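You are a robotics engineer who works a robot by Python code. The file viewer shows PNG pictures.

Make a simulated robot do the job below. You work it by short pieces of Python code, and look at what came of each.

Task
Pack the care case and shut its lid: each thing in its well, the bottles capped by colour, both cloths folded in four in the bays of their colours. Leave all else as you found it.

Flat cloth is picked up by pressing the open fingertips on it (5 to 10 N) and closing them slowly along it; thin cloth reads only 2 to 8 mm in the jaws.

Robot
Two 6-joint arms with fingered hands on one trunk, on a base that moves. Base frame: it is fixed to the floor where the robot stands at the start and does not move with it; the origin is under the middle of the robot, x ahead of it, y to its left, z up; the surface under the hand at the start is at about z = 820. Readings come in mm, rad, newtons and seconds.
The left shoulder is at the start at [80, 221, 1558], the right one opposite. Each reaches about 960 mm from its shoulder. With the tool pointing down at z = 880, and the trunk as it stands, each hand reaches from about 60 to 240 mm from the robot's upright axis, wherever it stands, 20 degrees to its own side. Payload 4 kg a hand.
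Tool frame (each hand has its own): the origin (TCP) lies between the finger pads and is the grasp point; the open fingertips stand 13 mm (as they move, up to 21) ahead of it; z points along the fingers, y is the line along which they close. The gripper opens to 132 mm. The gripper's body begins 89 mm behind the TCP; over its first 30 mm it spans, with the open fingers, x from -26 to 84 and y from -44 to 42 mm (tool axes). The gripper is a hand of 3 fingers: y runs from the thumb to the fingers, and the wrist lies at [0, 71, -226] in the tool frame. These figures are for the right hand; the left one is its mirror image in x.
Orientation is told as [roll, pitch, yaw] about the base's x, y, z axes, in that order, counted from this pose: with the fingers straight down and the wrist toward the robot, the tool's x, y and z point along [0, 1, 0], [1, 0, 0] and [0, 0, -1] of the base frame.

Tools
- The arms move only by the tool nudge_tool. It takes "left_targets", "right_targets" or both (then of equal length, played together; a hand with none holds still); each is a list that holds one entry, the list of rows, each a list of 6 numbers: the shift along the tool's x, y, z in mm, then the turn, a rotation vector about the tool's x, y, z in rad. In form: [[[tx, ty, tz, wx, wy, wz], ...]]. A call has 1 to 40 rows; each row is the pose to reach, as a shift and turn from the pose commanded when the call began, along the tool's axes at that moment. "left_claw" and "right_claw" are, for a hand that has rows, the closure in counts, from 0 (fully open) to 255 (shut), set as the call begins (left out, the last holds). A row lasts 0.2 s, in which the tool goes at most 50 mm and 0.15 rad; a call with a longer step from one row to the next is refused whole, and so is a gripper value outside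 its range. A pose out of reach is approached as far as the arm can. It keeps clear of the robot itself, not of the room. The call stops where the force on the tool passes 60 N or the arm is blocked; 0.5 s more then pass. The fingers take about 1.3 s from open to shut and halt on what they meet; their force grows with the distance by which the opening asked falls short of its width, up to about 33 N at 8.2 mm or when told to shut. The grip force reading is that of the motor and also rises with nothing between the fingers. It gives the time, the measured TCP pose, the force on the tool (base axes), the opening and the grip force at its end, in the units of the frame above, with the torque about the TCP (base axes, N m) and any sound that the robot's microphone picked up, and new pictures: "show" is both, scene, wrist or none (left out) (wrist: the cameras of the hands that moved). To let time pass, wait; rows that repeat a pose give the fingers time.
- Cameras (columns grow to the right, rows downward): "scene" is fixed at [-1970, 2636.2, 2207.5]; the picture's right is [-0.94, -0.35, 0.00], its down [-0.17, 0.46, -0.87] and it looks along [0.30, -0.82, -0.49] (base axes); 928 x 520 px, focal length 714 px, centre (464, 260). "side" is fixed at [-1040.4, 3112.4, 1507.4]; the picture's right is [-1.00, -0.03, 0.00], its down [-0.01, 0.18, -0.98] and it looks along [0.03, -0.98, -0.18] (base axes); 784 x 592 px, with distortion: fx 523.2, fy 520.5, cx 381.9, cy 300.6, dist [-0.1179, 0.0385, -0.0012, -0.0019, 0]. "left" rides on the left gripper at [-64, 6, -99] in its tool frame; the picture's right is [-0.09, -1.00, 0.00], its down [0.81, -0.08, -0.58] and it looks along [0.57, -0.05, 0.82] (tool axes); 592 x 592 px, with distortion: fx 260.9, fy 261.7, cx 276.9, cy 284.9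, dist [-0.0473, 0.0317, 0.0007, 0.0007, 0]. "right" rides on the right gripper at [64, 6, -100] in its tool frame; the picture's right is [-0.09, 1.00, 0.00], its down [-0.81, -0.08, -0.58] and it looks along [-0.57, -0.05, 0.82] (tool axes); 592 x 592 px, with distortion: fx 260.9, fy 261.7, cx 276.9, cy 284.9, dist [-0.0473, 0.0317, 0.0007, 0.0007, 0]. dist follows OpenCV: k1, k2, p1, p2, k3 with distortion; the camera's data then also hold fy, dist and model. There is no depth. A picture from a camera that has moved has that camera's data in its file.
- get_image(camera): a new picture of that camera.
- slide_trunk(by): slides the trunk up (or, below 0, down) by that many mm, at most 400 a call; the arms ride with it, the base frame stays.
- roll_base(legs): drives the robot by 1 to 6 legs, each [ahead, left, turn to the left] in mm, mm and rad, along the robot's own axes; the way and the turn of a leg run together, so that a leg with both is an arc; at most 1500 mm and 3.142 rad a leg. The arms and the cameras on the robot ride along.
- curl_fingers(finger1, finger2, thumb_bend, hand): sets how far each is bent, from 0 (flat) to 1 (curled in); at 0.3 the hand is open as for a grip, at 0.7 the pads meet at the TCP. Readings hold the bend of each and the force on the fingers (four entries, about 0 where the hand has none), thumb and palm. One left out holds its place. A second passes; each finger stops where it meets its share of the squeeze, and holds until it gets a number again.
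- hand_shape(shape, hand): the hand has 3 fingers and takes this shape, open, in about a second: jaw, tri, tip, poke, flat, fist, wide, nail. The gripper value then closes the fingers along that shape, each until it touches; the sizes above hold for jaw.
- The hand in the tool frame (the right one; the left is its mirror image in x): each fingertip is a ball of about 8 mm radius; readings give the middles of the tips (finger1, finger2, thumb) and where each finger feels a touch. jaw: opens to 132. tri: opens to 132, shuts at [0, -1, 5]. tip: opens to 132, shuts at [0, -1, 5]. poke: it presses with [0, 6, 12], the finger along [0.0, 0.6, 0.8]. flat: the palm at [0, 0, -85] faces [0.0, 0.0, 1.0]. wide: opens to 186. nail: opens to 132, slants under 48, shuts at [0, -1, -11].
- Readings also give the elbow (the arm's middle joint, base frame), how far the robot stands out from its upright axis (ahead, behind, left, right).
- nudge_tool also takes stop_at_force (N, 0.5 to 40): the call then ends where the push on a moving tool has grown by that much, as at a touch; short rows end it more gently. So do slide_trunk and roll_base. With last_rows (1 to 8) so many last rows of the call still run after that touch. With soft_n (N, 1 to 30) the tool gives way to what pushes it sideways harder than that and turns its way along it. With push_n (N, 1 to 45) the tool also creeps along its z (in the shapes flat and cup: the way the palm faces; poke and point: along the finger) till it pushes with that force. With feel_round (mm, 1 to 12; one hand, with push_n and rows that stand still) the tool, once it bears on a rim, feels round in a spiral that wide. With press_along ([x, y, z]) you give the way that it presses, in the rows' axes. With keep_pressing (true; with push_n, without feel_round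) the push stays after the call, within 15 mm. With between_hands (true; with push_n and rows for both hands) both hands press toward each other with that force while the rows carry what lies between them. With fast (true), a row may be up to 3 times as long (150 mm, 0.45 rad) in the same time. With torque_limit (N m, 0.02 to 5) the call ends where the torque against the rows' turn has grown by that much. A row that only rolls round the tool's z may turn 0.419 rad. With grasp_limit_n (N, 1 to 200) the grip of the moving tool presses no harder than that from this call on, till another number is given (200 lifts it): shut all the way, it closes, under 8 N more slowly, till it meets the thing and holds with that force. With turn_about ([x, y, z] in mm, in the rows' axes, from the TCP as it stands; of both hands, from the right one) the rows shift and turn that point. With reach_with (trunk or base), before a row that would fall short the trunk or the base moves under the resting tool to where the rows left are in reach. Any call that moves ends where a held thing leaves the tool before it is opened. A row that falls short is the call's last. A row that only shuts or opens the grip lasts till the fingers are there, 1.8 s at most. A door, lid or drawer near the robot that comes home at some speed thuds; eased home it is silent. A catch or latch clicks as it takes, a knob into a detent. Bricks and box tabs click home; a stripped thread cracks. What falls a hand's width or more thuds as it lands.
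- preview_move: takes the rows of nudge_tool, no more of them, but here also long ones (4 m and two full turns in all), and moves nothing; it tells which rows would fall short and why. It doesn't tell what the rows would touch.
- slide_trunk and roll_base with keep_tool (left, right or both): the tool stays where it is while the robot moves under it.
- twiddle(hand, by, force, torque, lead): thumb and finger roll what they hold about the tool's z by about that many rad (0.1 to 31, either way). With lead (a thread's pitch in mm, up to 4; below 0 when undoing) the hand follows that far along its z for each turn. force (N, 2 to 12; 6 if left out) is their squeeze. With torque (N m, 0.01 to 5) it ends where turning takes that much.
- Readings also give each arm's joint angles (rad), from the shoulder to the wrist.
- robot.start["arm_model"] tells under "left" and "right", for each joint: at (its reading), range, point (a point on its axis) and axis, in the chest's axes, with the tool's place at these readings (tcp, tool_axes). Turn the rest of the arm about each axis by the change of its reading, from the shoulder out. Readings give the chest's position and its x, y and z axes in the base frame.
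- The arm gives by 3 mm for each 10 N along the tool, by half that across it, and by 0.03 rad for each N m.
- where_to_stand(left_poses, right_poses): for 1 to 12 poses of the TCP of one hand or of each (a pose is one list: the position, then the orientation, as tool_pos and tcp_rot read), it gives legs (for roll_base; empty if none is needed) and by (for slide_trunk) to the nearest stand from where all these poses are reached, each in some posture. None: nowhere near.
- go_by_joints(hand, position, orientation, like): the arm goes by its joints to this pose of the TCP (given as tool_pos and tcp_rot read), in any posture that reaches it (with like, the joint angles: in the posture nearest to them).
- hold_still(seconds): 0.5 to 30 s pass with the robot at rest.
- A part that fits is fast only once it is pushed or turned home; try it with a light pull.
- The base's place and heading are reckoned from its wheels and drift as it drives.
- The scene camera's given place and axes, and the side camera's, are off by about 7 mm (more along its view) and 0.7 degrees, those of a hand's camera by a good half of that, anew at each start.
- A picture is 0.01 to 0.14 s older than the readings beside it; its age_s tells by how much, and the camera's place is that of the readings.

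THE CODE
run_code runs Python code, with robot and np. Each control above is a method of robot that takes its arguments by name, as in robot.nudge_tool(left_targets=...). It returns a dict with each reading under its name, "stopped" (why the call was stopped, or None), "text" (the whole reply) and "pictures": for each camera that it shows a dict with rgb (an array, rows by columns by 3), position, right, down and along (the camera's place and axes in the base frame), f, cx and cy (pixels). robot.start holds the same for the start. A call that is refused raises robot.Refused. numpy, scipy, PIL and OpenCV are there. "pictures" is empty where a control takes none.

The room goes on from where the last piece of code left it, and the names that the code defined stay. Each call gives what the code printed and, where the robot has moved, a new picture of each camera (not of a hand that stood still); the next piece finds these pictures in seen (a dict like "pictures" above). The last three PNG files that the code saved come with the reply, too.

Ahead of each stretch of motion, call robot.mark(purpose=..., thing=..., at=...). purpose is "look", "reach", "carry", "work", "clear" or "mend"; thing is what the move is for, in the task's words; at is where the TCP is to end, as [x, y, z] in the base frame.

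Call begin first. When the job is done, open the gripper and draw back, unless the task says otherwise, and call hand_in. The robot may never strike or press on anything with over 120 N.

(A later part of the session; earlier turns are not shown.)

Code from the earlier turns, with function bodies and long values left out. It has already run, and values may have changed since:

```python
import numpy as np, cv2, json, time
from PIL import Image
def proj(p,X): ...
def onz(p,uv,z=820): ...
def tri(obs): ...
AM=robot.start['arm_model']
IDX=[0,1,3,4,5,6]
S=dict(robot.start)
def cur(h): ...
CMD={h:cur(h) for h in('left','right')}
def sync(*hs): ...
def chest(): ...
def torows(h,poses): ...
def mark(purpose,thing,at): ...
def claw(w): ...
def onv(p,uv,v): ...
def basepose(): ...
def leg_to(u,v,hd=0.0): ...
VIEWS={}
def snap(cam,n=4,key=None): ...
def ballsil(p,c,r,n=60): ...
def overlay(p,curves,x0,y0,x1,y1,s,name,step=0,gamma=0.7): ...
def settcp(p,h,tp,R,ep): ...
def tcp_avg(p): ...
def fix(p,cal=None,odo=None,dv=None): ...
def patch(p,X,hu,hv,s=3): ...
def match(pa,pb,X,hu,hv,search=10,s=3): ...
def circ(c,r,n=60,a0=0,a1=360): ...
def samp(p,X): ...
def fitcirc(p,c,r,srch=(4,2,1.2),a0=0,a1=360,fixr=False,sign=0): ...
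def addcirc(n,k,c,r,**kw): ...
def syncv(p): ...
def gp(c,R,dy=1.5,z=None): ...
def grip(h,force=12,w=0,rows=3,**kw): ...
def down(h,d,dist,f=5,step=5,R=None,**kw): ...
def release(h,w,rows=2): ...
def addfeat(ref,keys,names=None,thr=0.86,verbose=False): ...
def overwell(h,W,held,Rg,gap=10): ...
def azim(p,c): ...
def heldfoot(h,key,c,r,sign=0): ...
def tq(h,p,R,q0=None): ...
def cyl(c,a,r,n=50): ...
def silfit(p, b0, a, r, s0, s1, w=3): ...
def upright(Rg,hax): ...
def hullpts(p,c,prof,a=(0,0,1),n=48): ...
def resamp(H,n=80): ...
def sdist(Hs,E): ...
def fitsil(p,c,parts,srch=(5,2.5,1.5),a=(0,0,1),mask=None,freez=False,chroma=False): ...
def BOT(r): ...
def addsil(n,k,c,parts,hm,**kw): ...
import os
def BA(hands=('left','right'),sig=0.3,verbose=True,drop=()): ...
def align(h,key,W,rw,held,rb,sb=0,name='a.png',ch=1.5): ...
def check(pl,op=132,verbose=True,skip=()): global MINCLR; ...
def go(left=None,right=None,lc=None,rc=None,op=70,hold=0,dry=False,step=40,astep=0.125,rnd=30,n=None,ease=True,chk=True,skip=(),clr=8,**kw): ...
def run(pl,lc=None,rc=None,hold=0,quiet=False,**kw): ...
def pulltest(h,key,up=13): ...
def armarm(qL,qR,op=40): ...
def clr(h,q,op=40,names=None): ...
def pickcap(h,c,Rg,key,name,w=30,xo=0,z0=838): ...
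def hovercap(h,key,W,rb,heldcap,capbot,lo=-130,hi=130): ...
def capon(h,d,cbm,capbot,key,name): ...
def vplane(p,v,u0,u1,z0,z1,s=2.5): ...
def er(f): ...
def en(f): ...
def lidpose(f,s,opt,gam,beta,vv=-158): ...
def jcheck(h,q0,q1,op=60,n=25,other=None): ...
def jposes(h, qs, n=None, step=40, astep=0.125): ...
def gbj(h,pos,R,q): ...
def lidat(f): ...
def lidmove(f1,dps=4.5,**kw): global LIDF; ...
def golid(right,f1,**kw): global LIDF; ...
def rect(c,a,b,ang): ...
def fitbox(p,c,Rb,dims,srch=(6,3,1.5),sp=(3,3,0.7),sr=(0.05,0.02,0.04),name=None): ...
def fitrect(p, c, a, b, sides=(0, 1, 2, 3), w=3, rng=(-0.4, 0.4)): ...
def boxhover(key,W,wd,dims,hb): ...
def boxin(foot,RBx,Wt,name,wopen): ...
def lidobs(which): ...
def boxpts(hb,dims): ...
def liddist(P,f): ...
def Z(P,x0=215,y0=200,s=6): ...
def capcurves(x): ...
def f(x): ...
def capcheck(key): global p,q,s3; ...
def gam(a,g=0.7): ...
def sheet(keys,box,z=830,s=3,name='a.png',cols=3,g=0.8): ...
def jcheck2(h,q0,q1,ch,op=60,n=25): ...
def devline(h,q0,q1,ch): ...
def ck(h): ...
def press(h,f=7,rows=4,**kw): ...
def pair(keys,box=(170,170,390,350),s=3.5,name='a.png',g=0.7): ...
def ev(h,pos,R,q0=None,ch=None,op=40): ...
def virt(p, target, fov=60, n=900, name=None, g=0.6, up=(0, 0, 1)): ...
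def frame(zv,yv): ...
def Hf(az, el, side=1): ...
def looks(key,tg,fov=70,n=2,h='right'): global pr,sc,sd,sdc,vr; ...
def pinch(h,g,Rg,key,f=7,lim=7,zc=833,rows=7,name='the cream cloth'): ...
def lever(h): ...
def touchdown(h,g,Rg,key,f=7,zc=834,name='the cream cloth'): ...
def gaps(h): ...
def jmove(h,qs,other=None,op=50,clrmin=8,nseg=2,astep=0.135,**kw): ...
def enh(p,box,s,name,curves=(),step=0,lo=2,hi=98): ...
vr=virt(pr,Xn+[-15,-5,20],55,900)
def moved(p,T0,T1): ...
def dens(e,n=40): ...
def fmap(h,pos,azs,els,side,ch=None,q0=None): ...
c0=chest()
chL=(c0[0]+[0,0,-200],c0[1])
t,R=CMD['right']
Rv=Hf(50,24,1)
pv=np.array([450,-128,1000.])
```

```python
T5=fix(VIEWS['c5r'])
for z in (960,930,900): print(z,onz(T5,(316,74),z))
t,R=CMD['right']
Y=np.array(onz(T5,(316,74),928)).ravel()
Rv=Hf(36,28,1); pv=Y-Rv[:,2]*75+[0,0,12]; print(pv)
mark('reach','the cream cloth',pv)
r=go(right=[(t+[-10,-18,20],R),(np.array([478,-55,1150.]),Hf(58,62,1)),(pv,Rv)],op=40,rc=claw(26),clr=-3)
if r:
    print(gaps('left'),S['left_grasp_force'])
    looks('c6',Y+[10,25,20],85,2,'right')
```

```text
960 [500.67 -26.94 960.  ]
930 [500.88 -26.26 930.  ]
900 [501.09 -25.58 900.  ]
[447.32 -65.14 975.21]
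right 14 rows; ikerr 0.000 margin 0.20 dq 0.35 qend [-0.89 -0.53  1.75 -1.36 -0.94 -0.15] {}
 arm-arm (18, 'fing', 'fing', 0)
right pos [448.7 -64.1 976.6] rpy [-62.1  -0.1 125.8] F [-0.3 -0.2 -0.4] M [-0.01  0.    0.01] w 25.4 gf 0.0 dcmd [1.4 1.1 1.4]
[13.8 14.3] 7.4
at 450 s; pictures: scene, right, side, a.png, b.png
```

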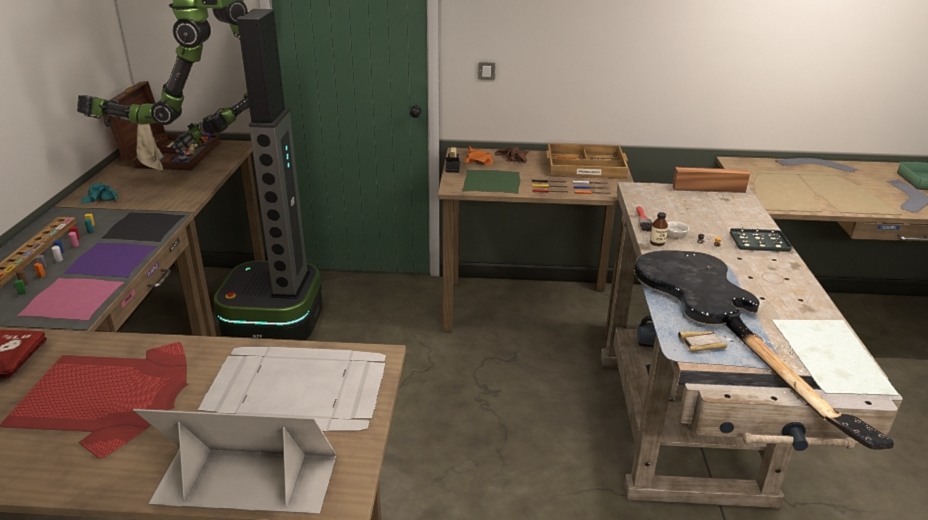

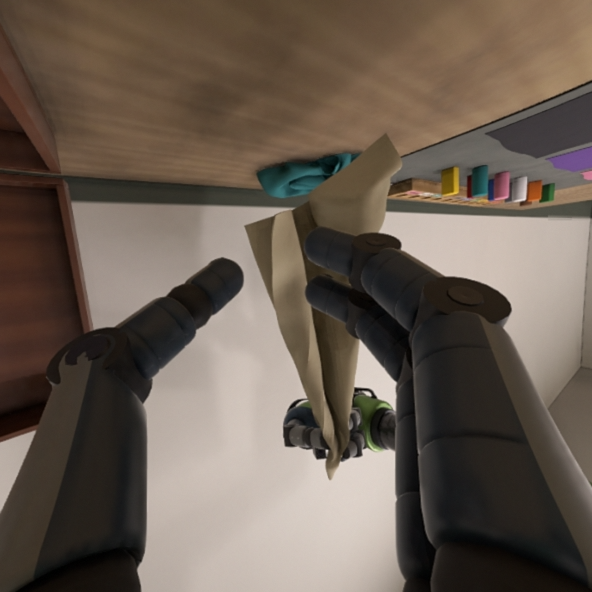

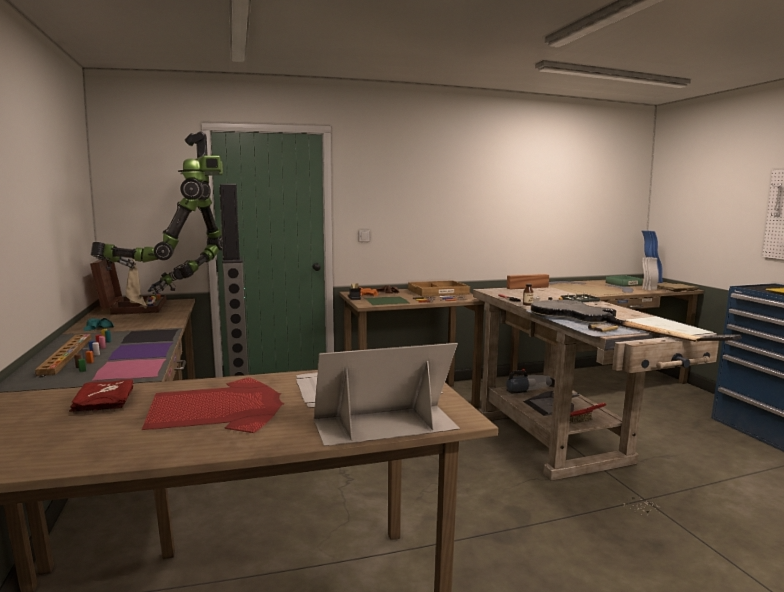

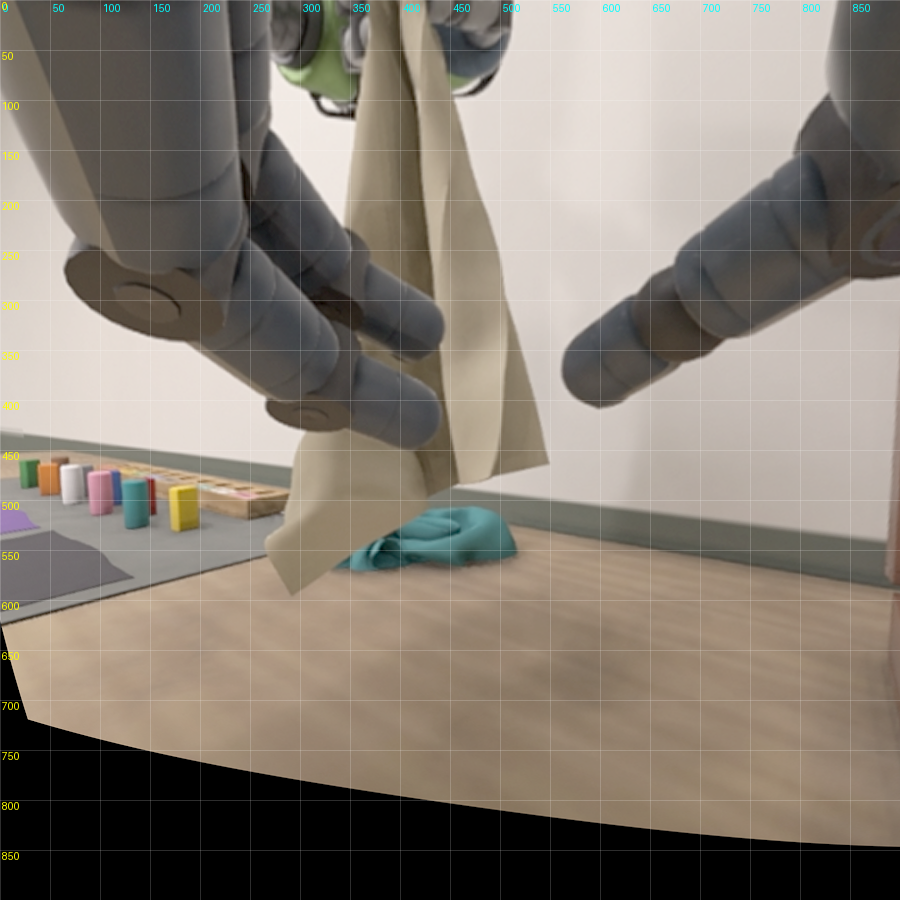

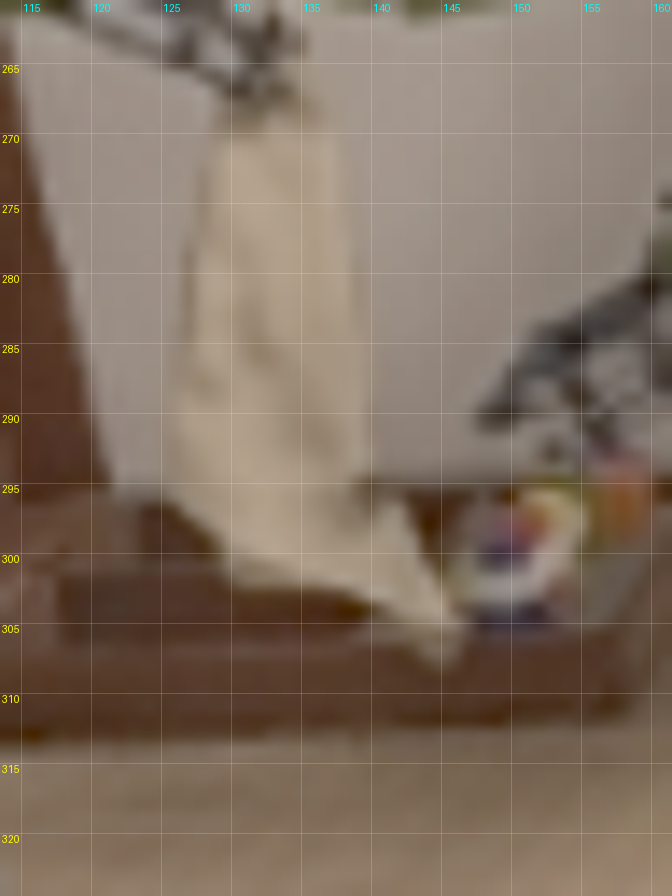

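```python
T6=fix(VIEWS['c6r'])
Za=virt(T6,(505,0,965),44,700,'t.png',g=0.6); Ia=np.array(Image.open('t.png').convert('RGB'))
Zb=virt(T5,(510,10,960),30,700,'t.png',g=0.6,up=(0.6,0.8,0)); Ib=np.array(Image.open('t.png').convert('RGB'))
Image.fromarray(np.clip((np.hstack([Ia,Ib]).astype(float)-70)*1.8,0,255).astype(np.uint8)).save('a.png'); os.remove('t.png')
V6=VIEWS['c6v']
for a in[(316,74),(262,90),(345,160)]:
    for b in[(550,463),(460,483),(493,477),(293,595)]:
        X,res=tri([(T5,np.array(a)),(V6,np.array(b))]); 
        if np.abs(res).max()<8: print(a,b,X.round(1),res)
looks('c6b',(515,20,1000),80,2,'left'); os.rename('a.png','c.png')
Image.fromarray(np.clip((np.hstack([Ia,Ib]).astype(float)-70)*1.8,0,255).astype(np.uint8)).save('a.png')
```

```text
(316, 74) (493, 477) [501.2 -27.1 940.6] [[-0.4, -0.7], [-2.1, -0.1]]
(262, 90) (550, 463) [556.2 -21.3 940. ] [[-0.6, -1.0], [-2.3, 0.0]]
at 450 s; pictures: c.png, b.png, a.png
```

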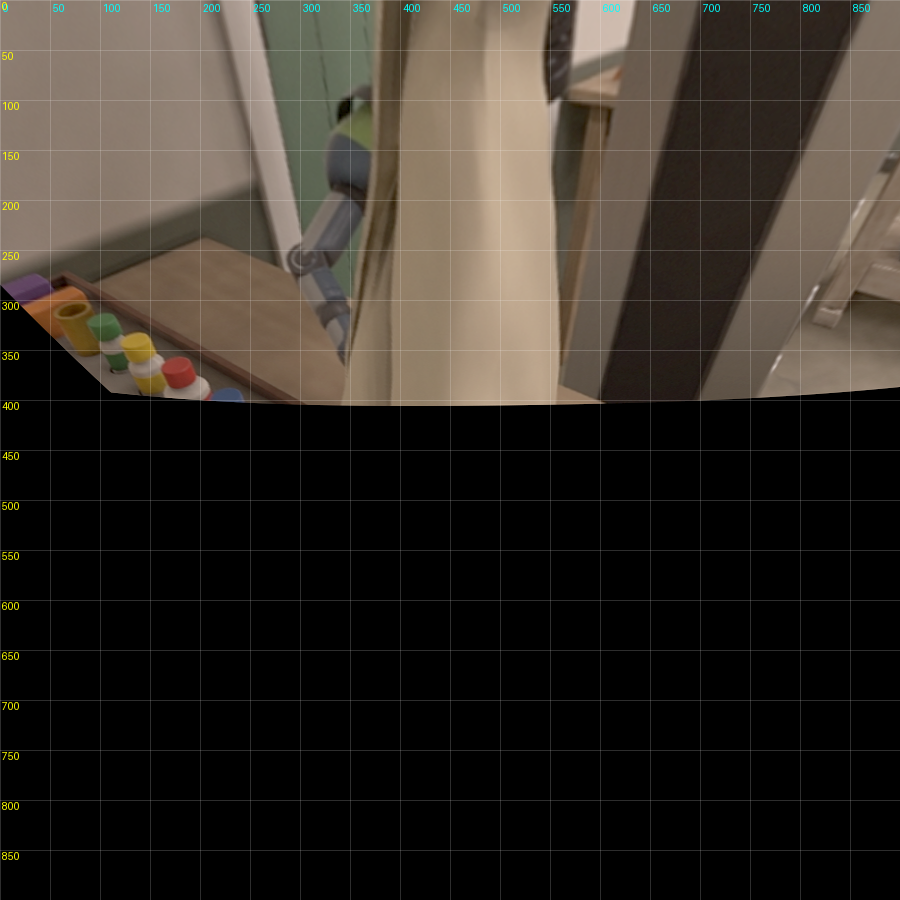

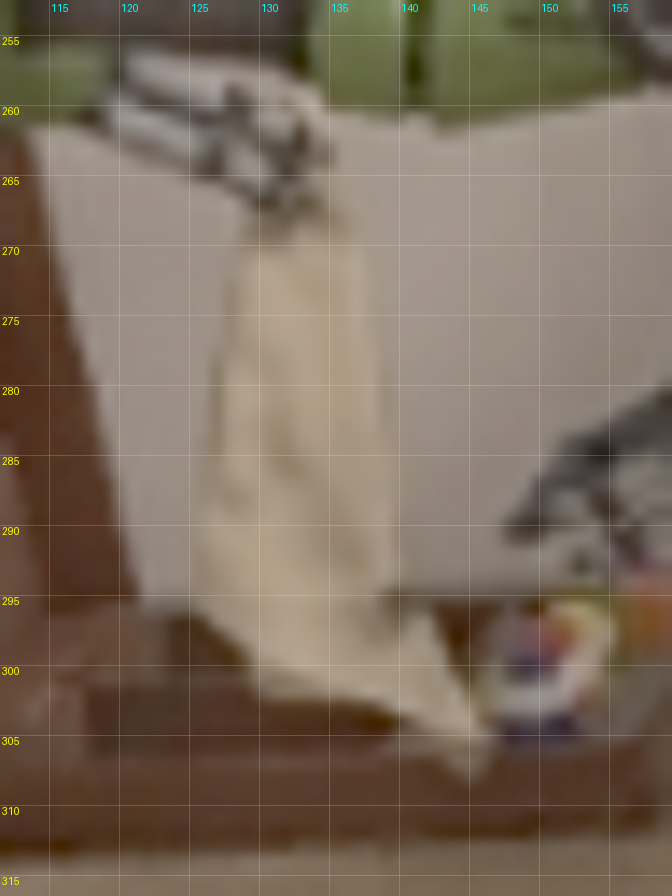

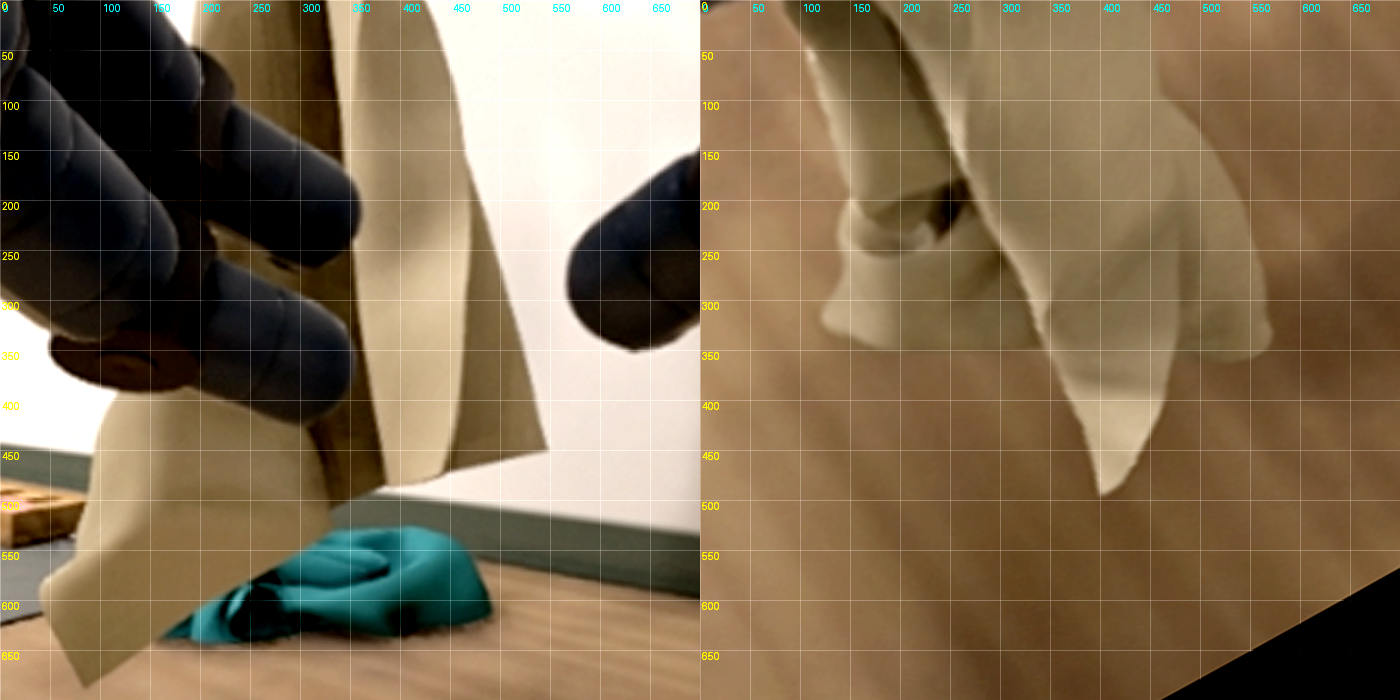

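```python
def match(Va,pts,Vb,curve):
    d=dens(np.array(curve,float)); out=[]
    for a in np.array(pts,float):
        best=min(((np.abs(np.array(tri([(Va,a),(Vb,b)])[1])).sum(),i) for i,b in enumerate(d)))
        X=tri([(Va,a),(Vb,d[best[1]])])[0]; print(a,d[best[1]].round(),X.round(1),round(best[0],1)); out.append(X)
    return np.array(out)
print(tri([(Za,np.array((440,473))),(Zb,np.array((400,493)))]))
print('vertical edge'); match(Za,[(455,420),(463,350),(467,280),(468,200),(455,90)],Zb,[(400,493),(440,455),(465,390),(478,300),(482,200),(465,100),(460,0)])
print('fold'); match(Za,[(385,485),(372,420),(355,300)],Zb,[(400,493),(385,425),(345,330),(305,245),(270,180),(180,0)]);
```

```text
(array([500.17, -24.73, 940.76]), [[-9.1, -0.4], [6.9, 2.5]])
vertical edge
[455. 420.] [465. 390.] [526.8 -13.3 948.8] 1.1
[463. 350.] [464. 392.] [525.5 -15.2 965. ] 9.6
[467. 280.] [462. 396.] [523.3 -17.2 980.7] 13.9
[468. 200.] [464. 392.] [522.7 -17.8 998.5] 14.8
[455.  90.] [439. 456.] [ 509.1  -24.7 1018.6] 0.0
fold
[385. 485.] [387. 434.] [505.6  -9.2 936.1] 0.2
[372. 420.] [379. 411.] [507.   -4.6 949.7] 0.5
[355. 300.] [364. 375.] [508.4   1.3 976.2] 0.7
at 450 s; pictures: none, as the robot has not moved
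```

```python
Rg=Hf(47,30,1); pc=np.array([512,-9.5,959.]); g=pc-Rg[:,2]*5
mark('reach','the cream cloth',g)
r=go(right=[(g-Rg[:,2]*45,Rg),(g,Rg)],op=36,rc=claw(36),step=22,rnd=15)
if r:
    looks('c7',pc,60,2,'right')
    t,R=cur('right'); print((t+np.array(S['right_fingertips'])@R.T).round(1)); print(proj(vr,(501,-26,941))[0])
```

```text
right 7 rows; ikerr 0.000 margin 0.63 dq 0.15 qend [-0.66 -0.36  1.62 -1.31 -0.58 -0.4 ] {}
right pos [509.5 -10.4 963.2] rpy [-60.4  -0.1 137.1] F [ 0.  -0.6  1.1] M [0.01 0.03 0.01] w 35.2 gf 0.0 dcmd [0.4 2.2 1.7]
[[489.6   7.  949.7]
 [497.   14.3 971.4]
 [532.  -26.8 960.8]]
[490.02 599.01]
at 452 s; pictures: scene, right, side, a.png, b.png
```

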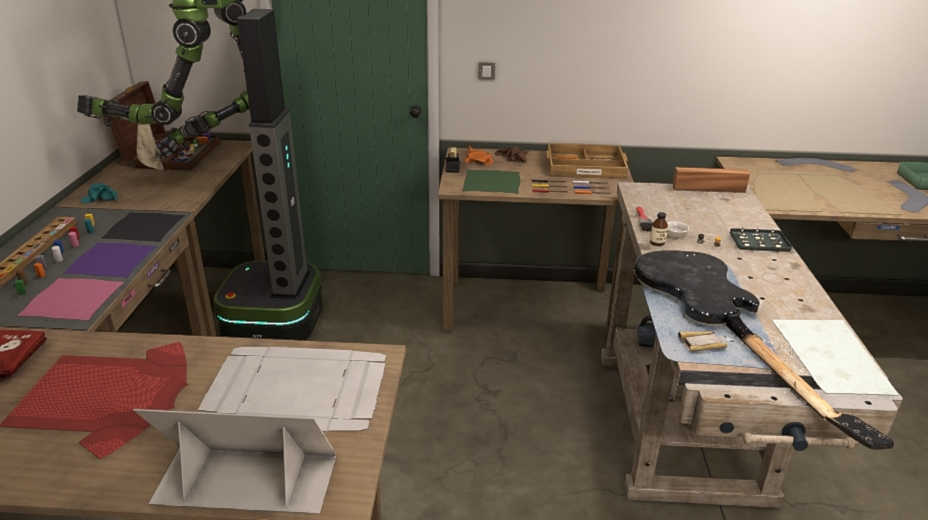

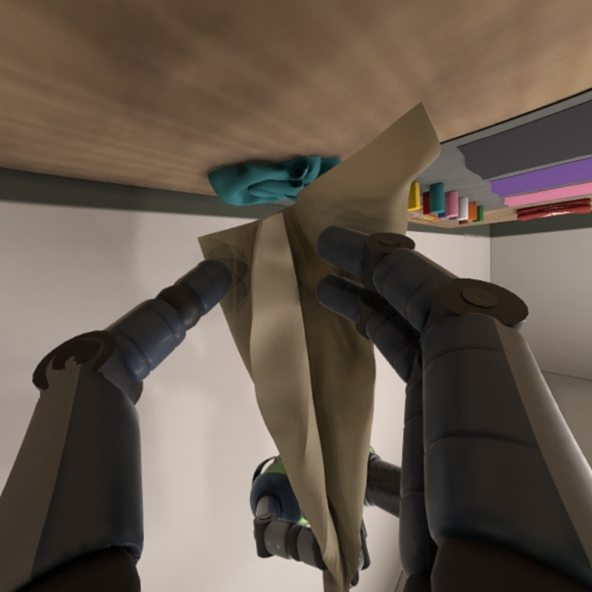

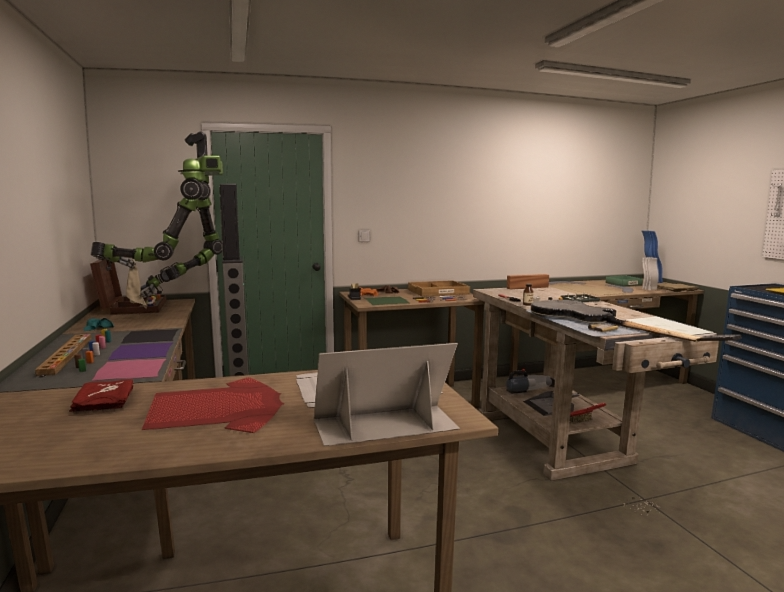

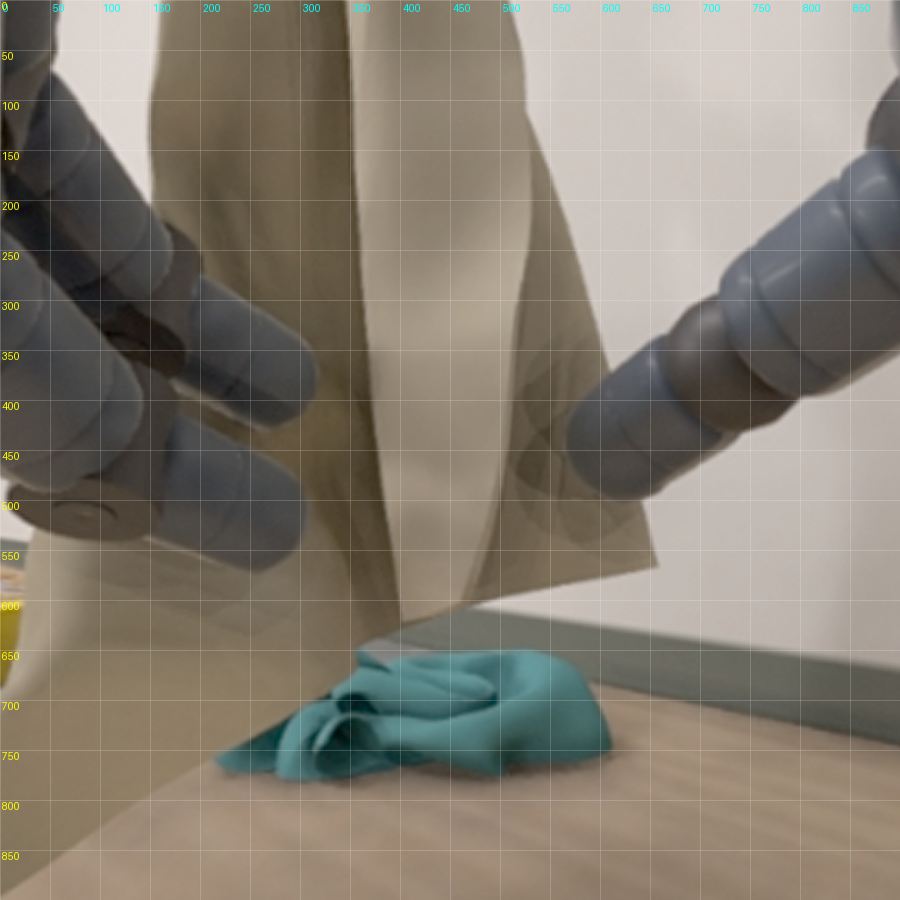

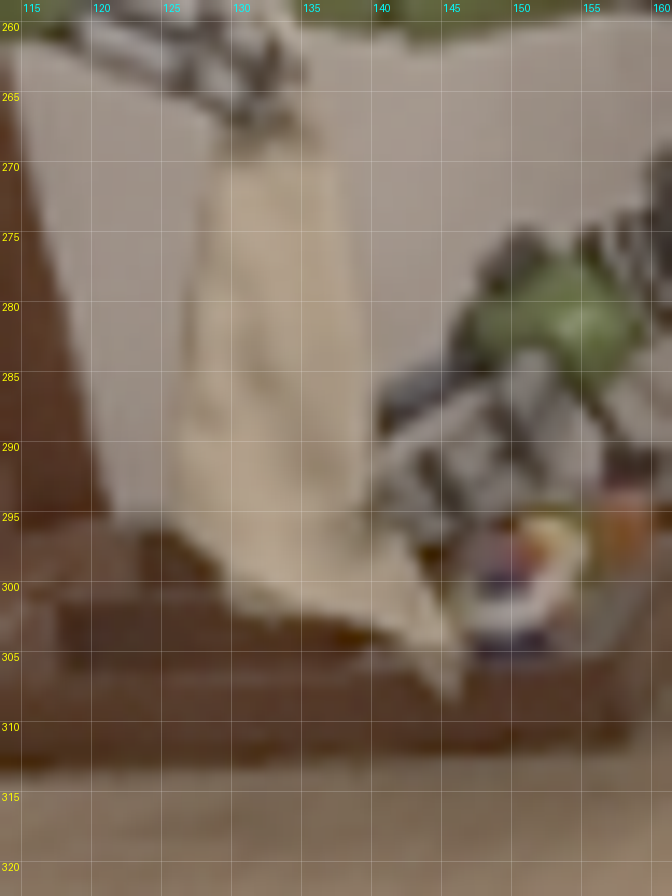

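```python
V7=VIEWS['c7v']; t,R=cur('right')
for nm,obs in[('tip',[(Za,(440,473)),(V7,(465,605))]),('tip3',[(Za,(440,473)),(V7,(465,605)),(Zb,(400,493))]),('tipTop',[(V7,(465,605)),(Zb,(400,493))]),('foot',[(Za,(385,485)),(V7,(402,622))]),('Y2',[(Za,(548,450)),(V7,(658,566))]),('Y2top',[(T5,(262,90)),(V7,(658,566))])]:
    X,res=tri([(v,np.array(p,float)) for v,p in obs]); print(nm,X.round(1),res,(R.T@(X-t)).round(1))
match(V7,[(490,530),(503,450),(512,350),(530,230)],Za,[(440,473),(455,420),(463,350),(467,280),(468,200),(455,90)])
match(V7,[(390,540),(375,420),(360,250)],Za,[(385,485),(372,420),(355,300),(345,150)]);
```

```text
tip [482.3 -38.7 944. ] [[-0.0, -0.0], [0.0, 0.0]] [ 36.    0.6 -24.6]
tip3 [499.8 -24.4 940.5] [[-11.5, 0.9], [8.0, -2.1], [5.0, 2.4]] [28.  -2.5 -3.4]
tipTop [499.3 -23.3 940.2] [[-1.6, -0.0], [0.8, 0.2]] [28.1 -1.4 -2.9]
foot [495.7 -16.7 938. ] [[0.1, 0.4], [-0.1, -0.7]] [28.9  5.8  0.3]
Y2 [431.3 -84.3 955.8] [[-0.8, 4.2], [95.8, -494.4]] [ 59.5   6.9 -89.7]
Y2top [555.4 -19.7 939.7] [[0.5, 0.8], [4.9, -0.1]] [  8.3 -39.9  32.9]
[490. 530.] [451. 435.] [485.8 -38.7 950.4] 0.7
[503. 450.] [458. 392.] [486.5 -39.7 957.8] 1.0
[512. 350.] [464. 341.] [485.9 -41.2 966.7] 0.5
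[530. 230.] [467. 264.] [495.9 -35.7 981.2] 0.4
[390. 540.] [375. 436.] [496.9 -13.3 947.4] 0.7
[375. 420.] [364. 363.] [497.  -10.3 962.4] 0.8
[360. 250.] [352. 255.] [497.1  -7.1 984.9] 1.4
at 452 s; pictures: none, as the robot has not moved
```

```python
t,R=CMD['right']; g=t+R@np.array([0,0,2.])
r=run({'right':[(g,R)]*9},rc=255,grasp_limit_n=7)
print(gaps('right'),S['right_fingertips'],S['right_grasp_force'])
looks('c8',pc,70,2,'right')
print(gaps('right'),S['right_fingertips'],S['right_grasp_force'])
```

```text
right pos [509.6  -9.9 961.7] rpy [-60.3  -0.2 137.1] F [0.5 0.4 0.8] M [-0.   -0.01  0.  ] w 0.2 gf 7.0 dcmd [-0.6  1.5  1.2]
[11.6 11.8] [[12.3, 6.0, 7.4], [-11.7, 6.2, 6.0], [-0.1, -5.6, 6.3]] 7.0
[11.6 11.8] [[12.3, 6.0, 7.4], [-11.7, 6.2, 6.0], [-0.1, -5.6, 6.3]] 7.0
at 455 s; pictures: scene, right, side, a.png, b.png
```

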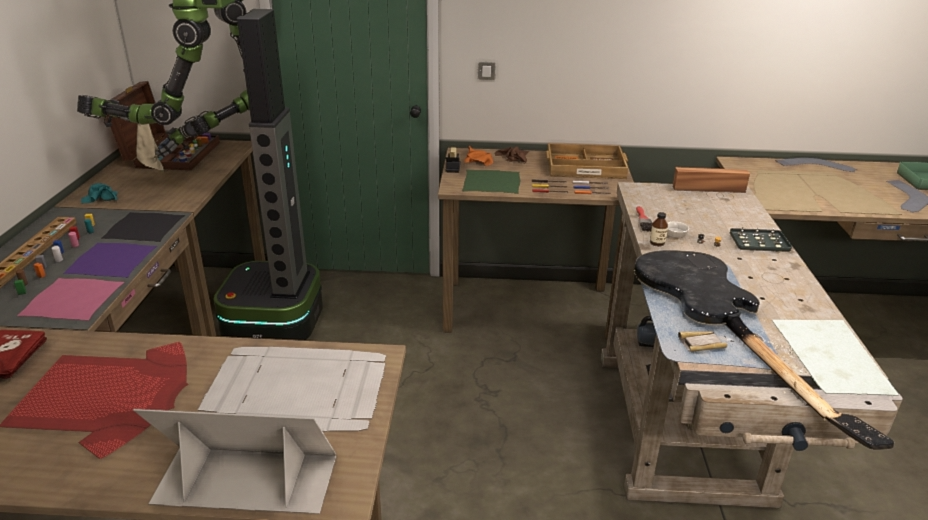

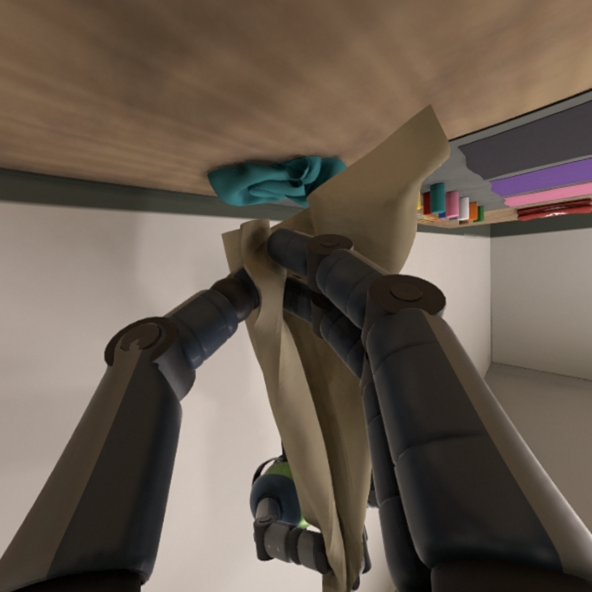

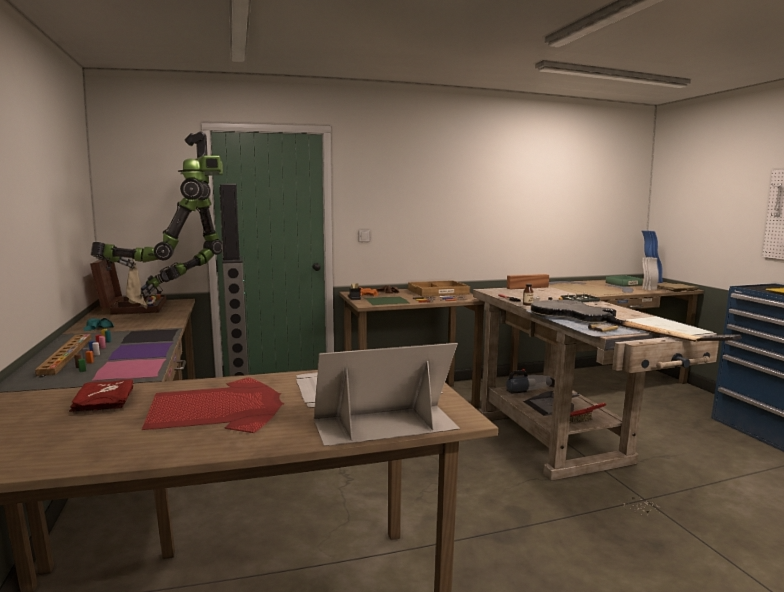

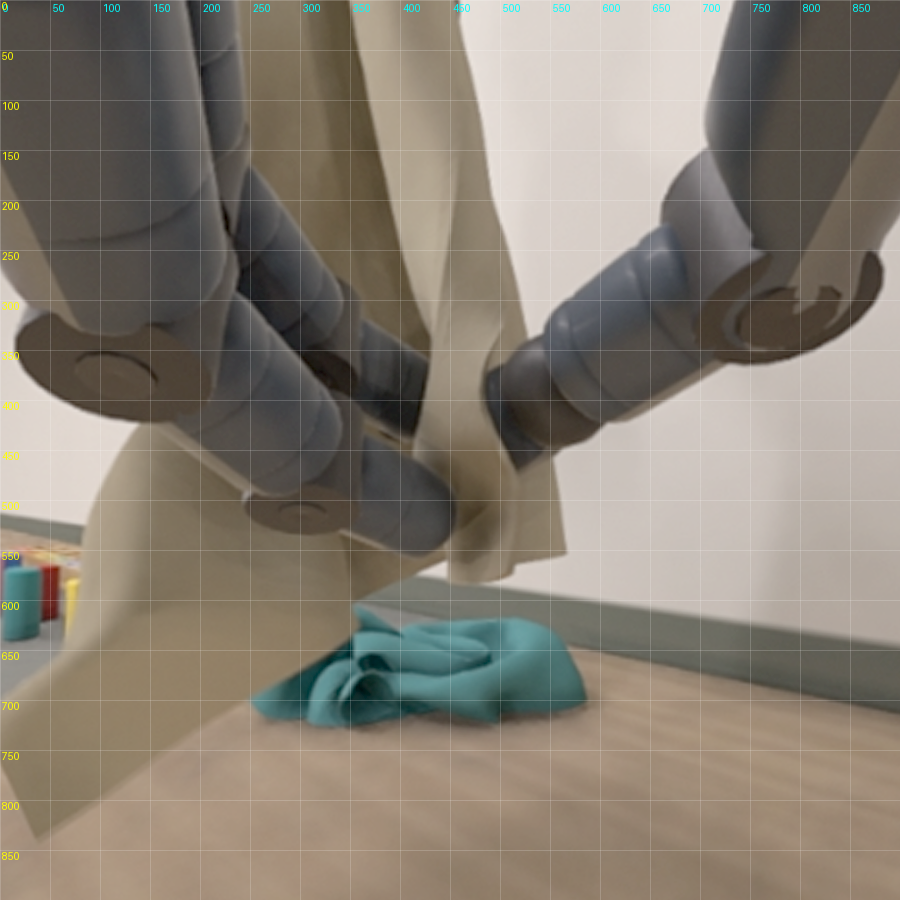

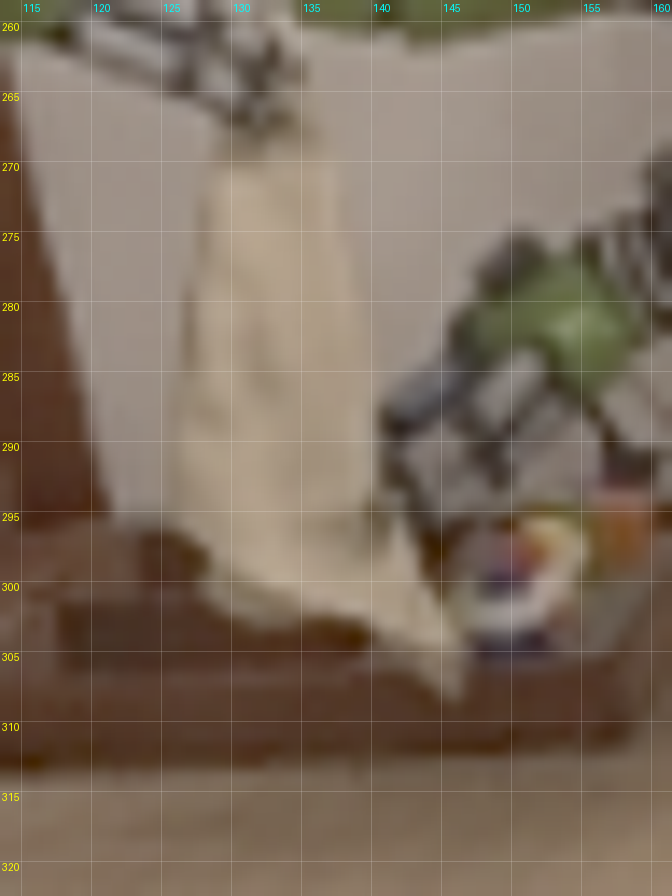

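```python
from scipy.spatial.transform import Rotation as Rot_, Slerp
def pad(h): t,R=CMD[h]; return t+5*R[:,2]
def rsl(Ra,Rb,s): return Ra@Rot_.from_rotvec(s*Rot_.from_matrix(Ra.T@Rb).as_rotvec()).as_matrix()
def two(keys,step=22,astep=0.08,ease=True):
    # keys: list of (padL,RL,padR,RR); midpoint linear, span slerped
    K=[(pad('left'),CMD['left'][1],pad('right'),CMD['right'][1])]+[(np.array(a,float),b,np.array(c,float),d) for a,b,c,d in keys]
    D=[]
    for (a0,Ra0,b0,Rb0),(a1,Ra1,b1,Rb1) in zip(K[:-1],K[1:]):
        d0=a0-b0; d1=a1-b1
        for s in np.linspace(0,1,60,endpoint=False):
            m=(a0+b0)/2*(1-s)+(a1+b1)/2*s; d=d0/np.linalg.norm(d0)*(1-s)+d1/np.linalg.norm(d1)*s
            d=d/np.linalg.norm(d)*(np.linalg.norm(d0)*(1-s)+np.linalg.norm(d1)*s)
            D.append((m+d/2,rsl(Ra0,Ra1,s),m-d/2,rsl(Rb0,Rb1,s)))
    D.append(K[-1])
    ang=lambda A,B: np.linalg.norm(Rot_.from_matrix(A.T@B).as_rotvec())
    c=np.r_[0,np.cumsum([max(np.linalg.norm(p[0]-q[0])/step,np.linalg.norm(p[2]-q[2])/step,ang(p[1],q[1])/astep,ang(p[3],q[3])/astep) for p,q in zip(D[:-1],D[1:])])]
    n=max(1,int(np.ceil(c[-1]))); 
    if ease and n>=3:
        n+=2; w=np.ones(n); w[[0,-1]]=0.35; w[[1,-2]]=0.75
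    else: w=np.ones(n)
    ts=np.cumsum(w)/w.sum()*c[-1]; idx=[min(len(D)-1,int(np.searchsorted(c,t_-1e-9))) for t_ in ts]; idx[-1]=len(D)-1
    return {'left':[(D[i][0]-5*D[i][1][:,2],D[i][1]) for i in idx],'right':[(D[i][2]-5*D[i][3][:,2],D[i][3]) for i in idx]}
def ok(pl,op=10,clr=8,skip=()):
    res=check(pl,op=op,skip=skip)
    if max(e for tr in res.values() for q,e in tr)>0.01: print('NOT RUN: ik'); return False
    if MINCLR<clr: print('NOT RUN: clearance',MINCLR); return False
    if len(next(iter(pl.values())))<=40:
        r=robot.preview_move(**{h+'_targets':[torows(h,p)] for h,p in pl.items()})
        if 'short' in r['text']: print('NOT RUN:',r['text'].split('fingertips')[0]); return False
    return True
print(np.linalg.norm(pad('left')-pad('right')))
def en(az): a=np.radians(az); return np.array([np.cos(a),np.sin(a),0]),np.array([np.sin(a),-np.cos(a),0])
e_,n_=en(70)
M=np.array([555,35,1105.]); PL=M+97*e_; PR=M-97*e_
pl=two([(PL,Hf(-122,55,-1),PR,Hf(66,72,1))])
if ok(pl):
    mark('work','the cream cloth',PR); r=run(pl)
    print(gaps('left'),gaps('right'))
    snap('left',2,'c9l'); looks('c9',M-[0,0,100],100,2,'right'); virt(fix(VIEWS['c9l']),M-[0,0,100],100,900,'c.png')
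```

```text
197.18650496451676
left 13 rows; ikerr 0.000 margin 0.11 dq 0.05 qend [ 0.17  0.21  1.68  0.86 -1.6   2.81] {}
right 13 rows; ikerr 0.000 margin 0.40 dq 0.28 qend [-0.5  -0.12  2.16 -0.38 -1.39 -2.17] {}
left pos [ 589.1  127.  1109.5] rpy [ 35.2  -0.1 147.9] F [-2.  -3.9  0.8] M [-0.13 -0.07 -0.04] w 0.0 gf 6.5 dcmd [-0.6 -1.6  0.4]
right pos [ 520.6  -53.2 1109.8] rpy [-18.1   0.1 156. ] F [ 1.3  5.2 -0.5] M [-0.03  0.01 -0.03] w 0.2 gf 6.3 dcmd [-0.6  4.3  0. ]
[13.8 14.3] [10.  11.1]
at 460 s; pictures: scene, right, left, side, a.png, b.png, c.png
```

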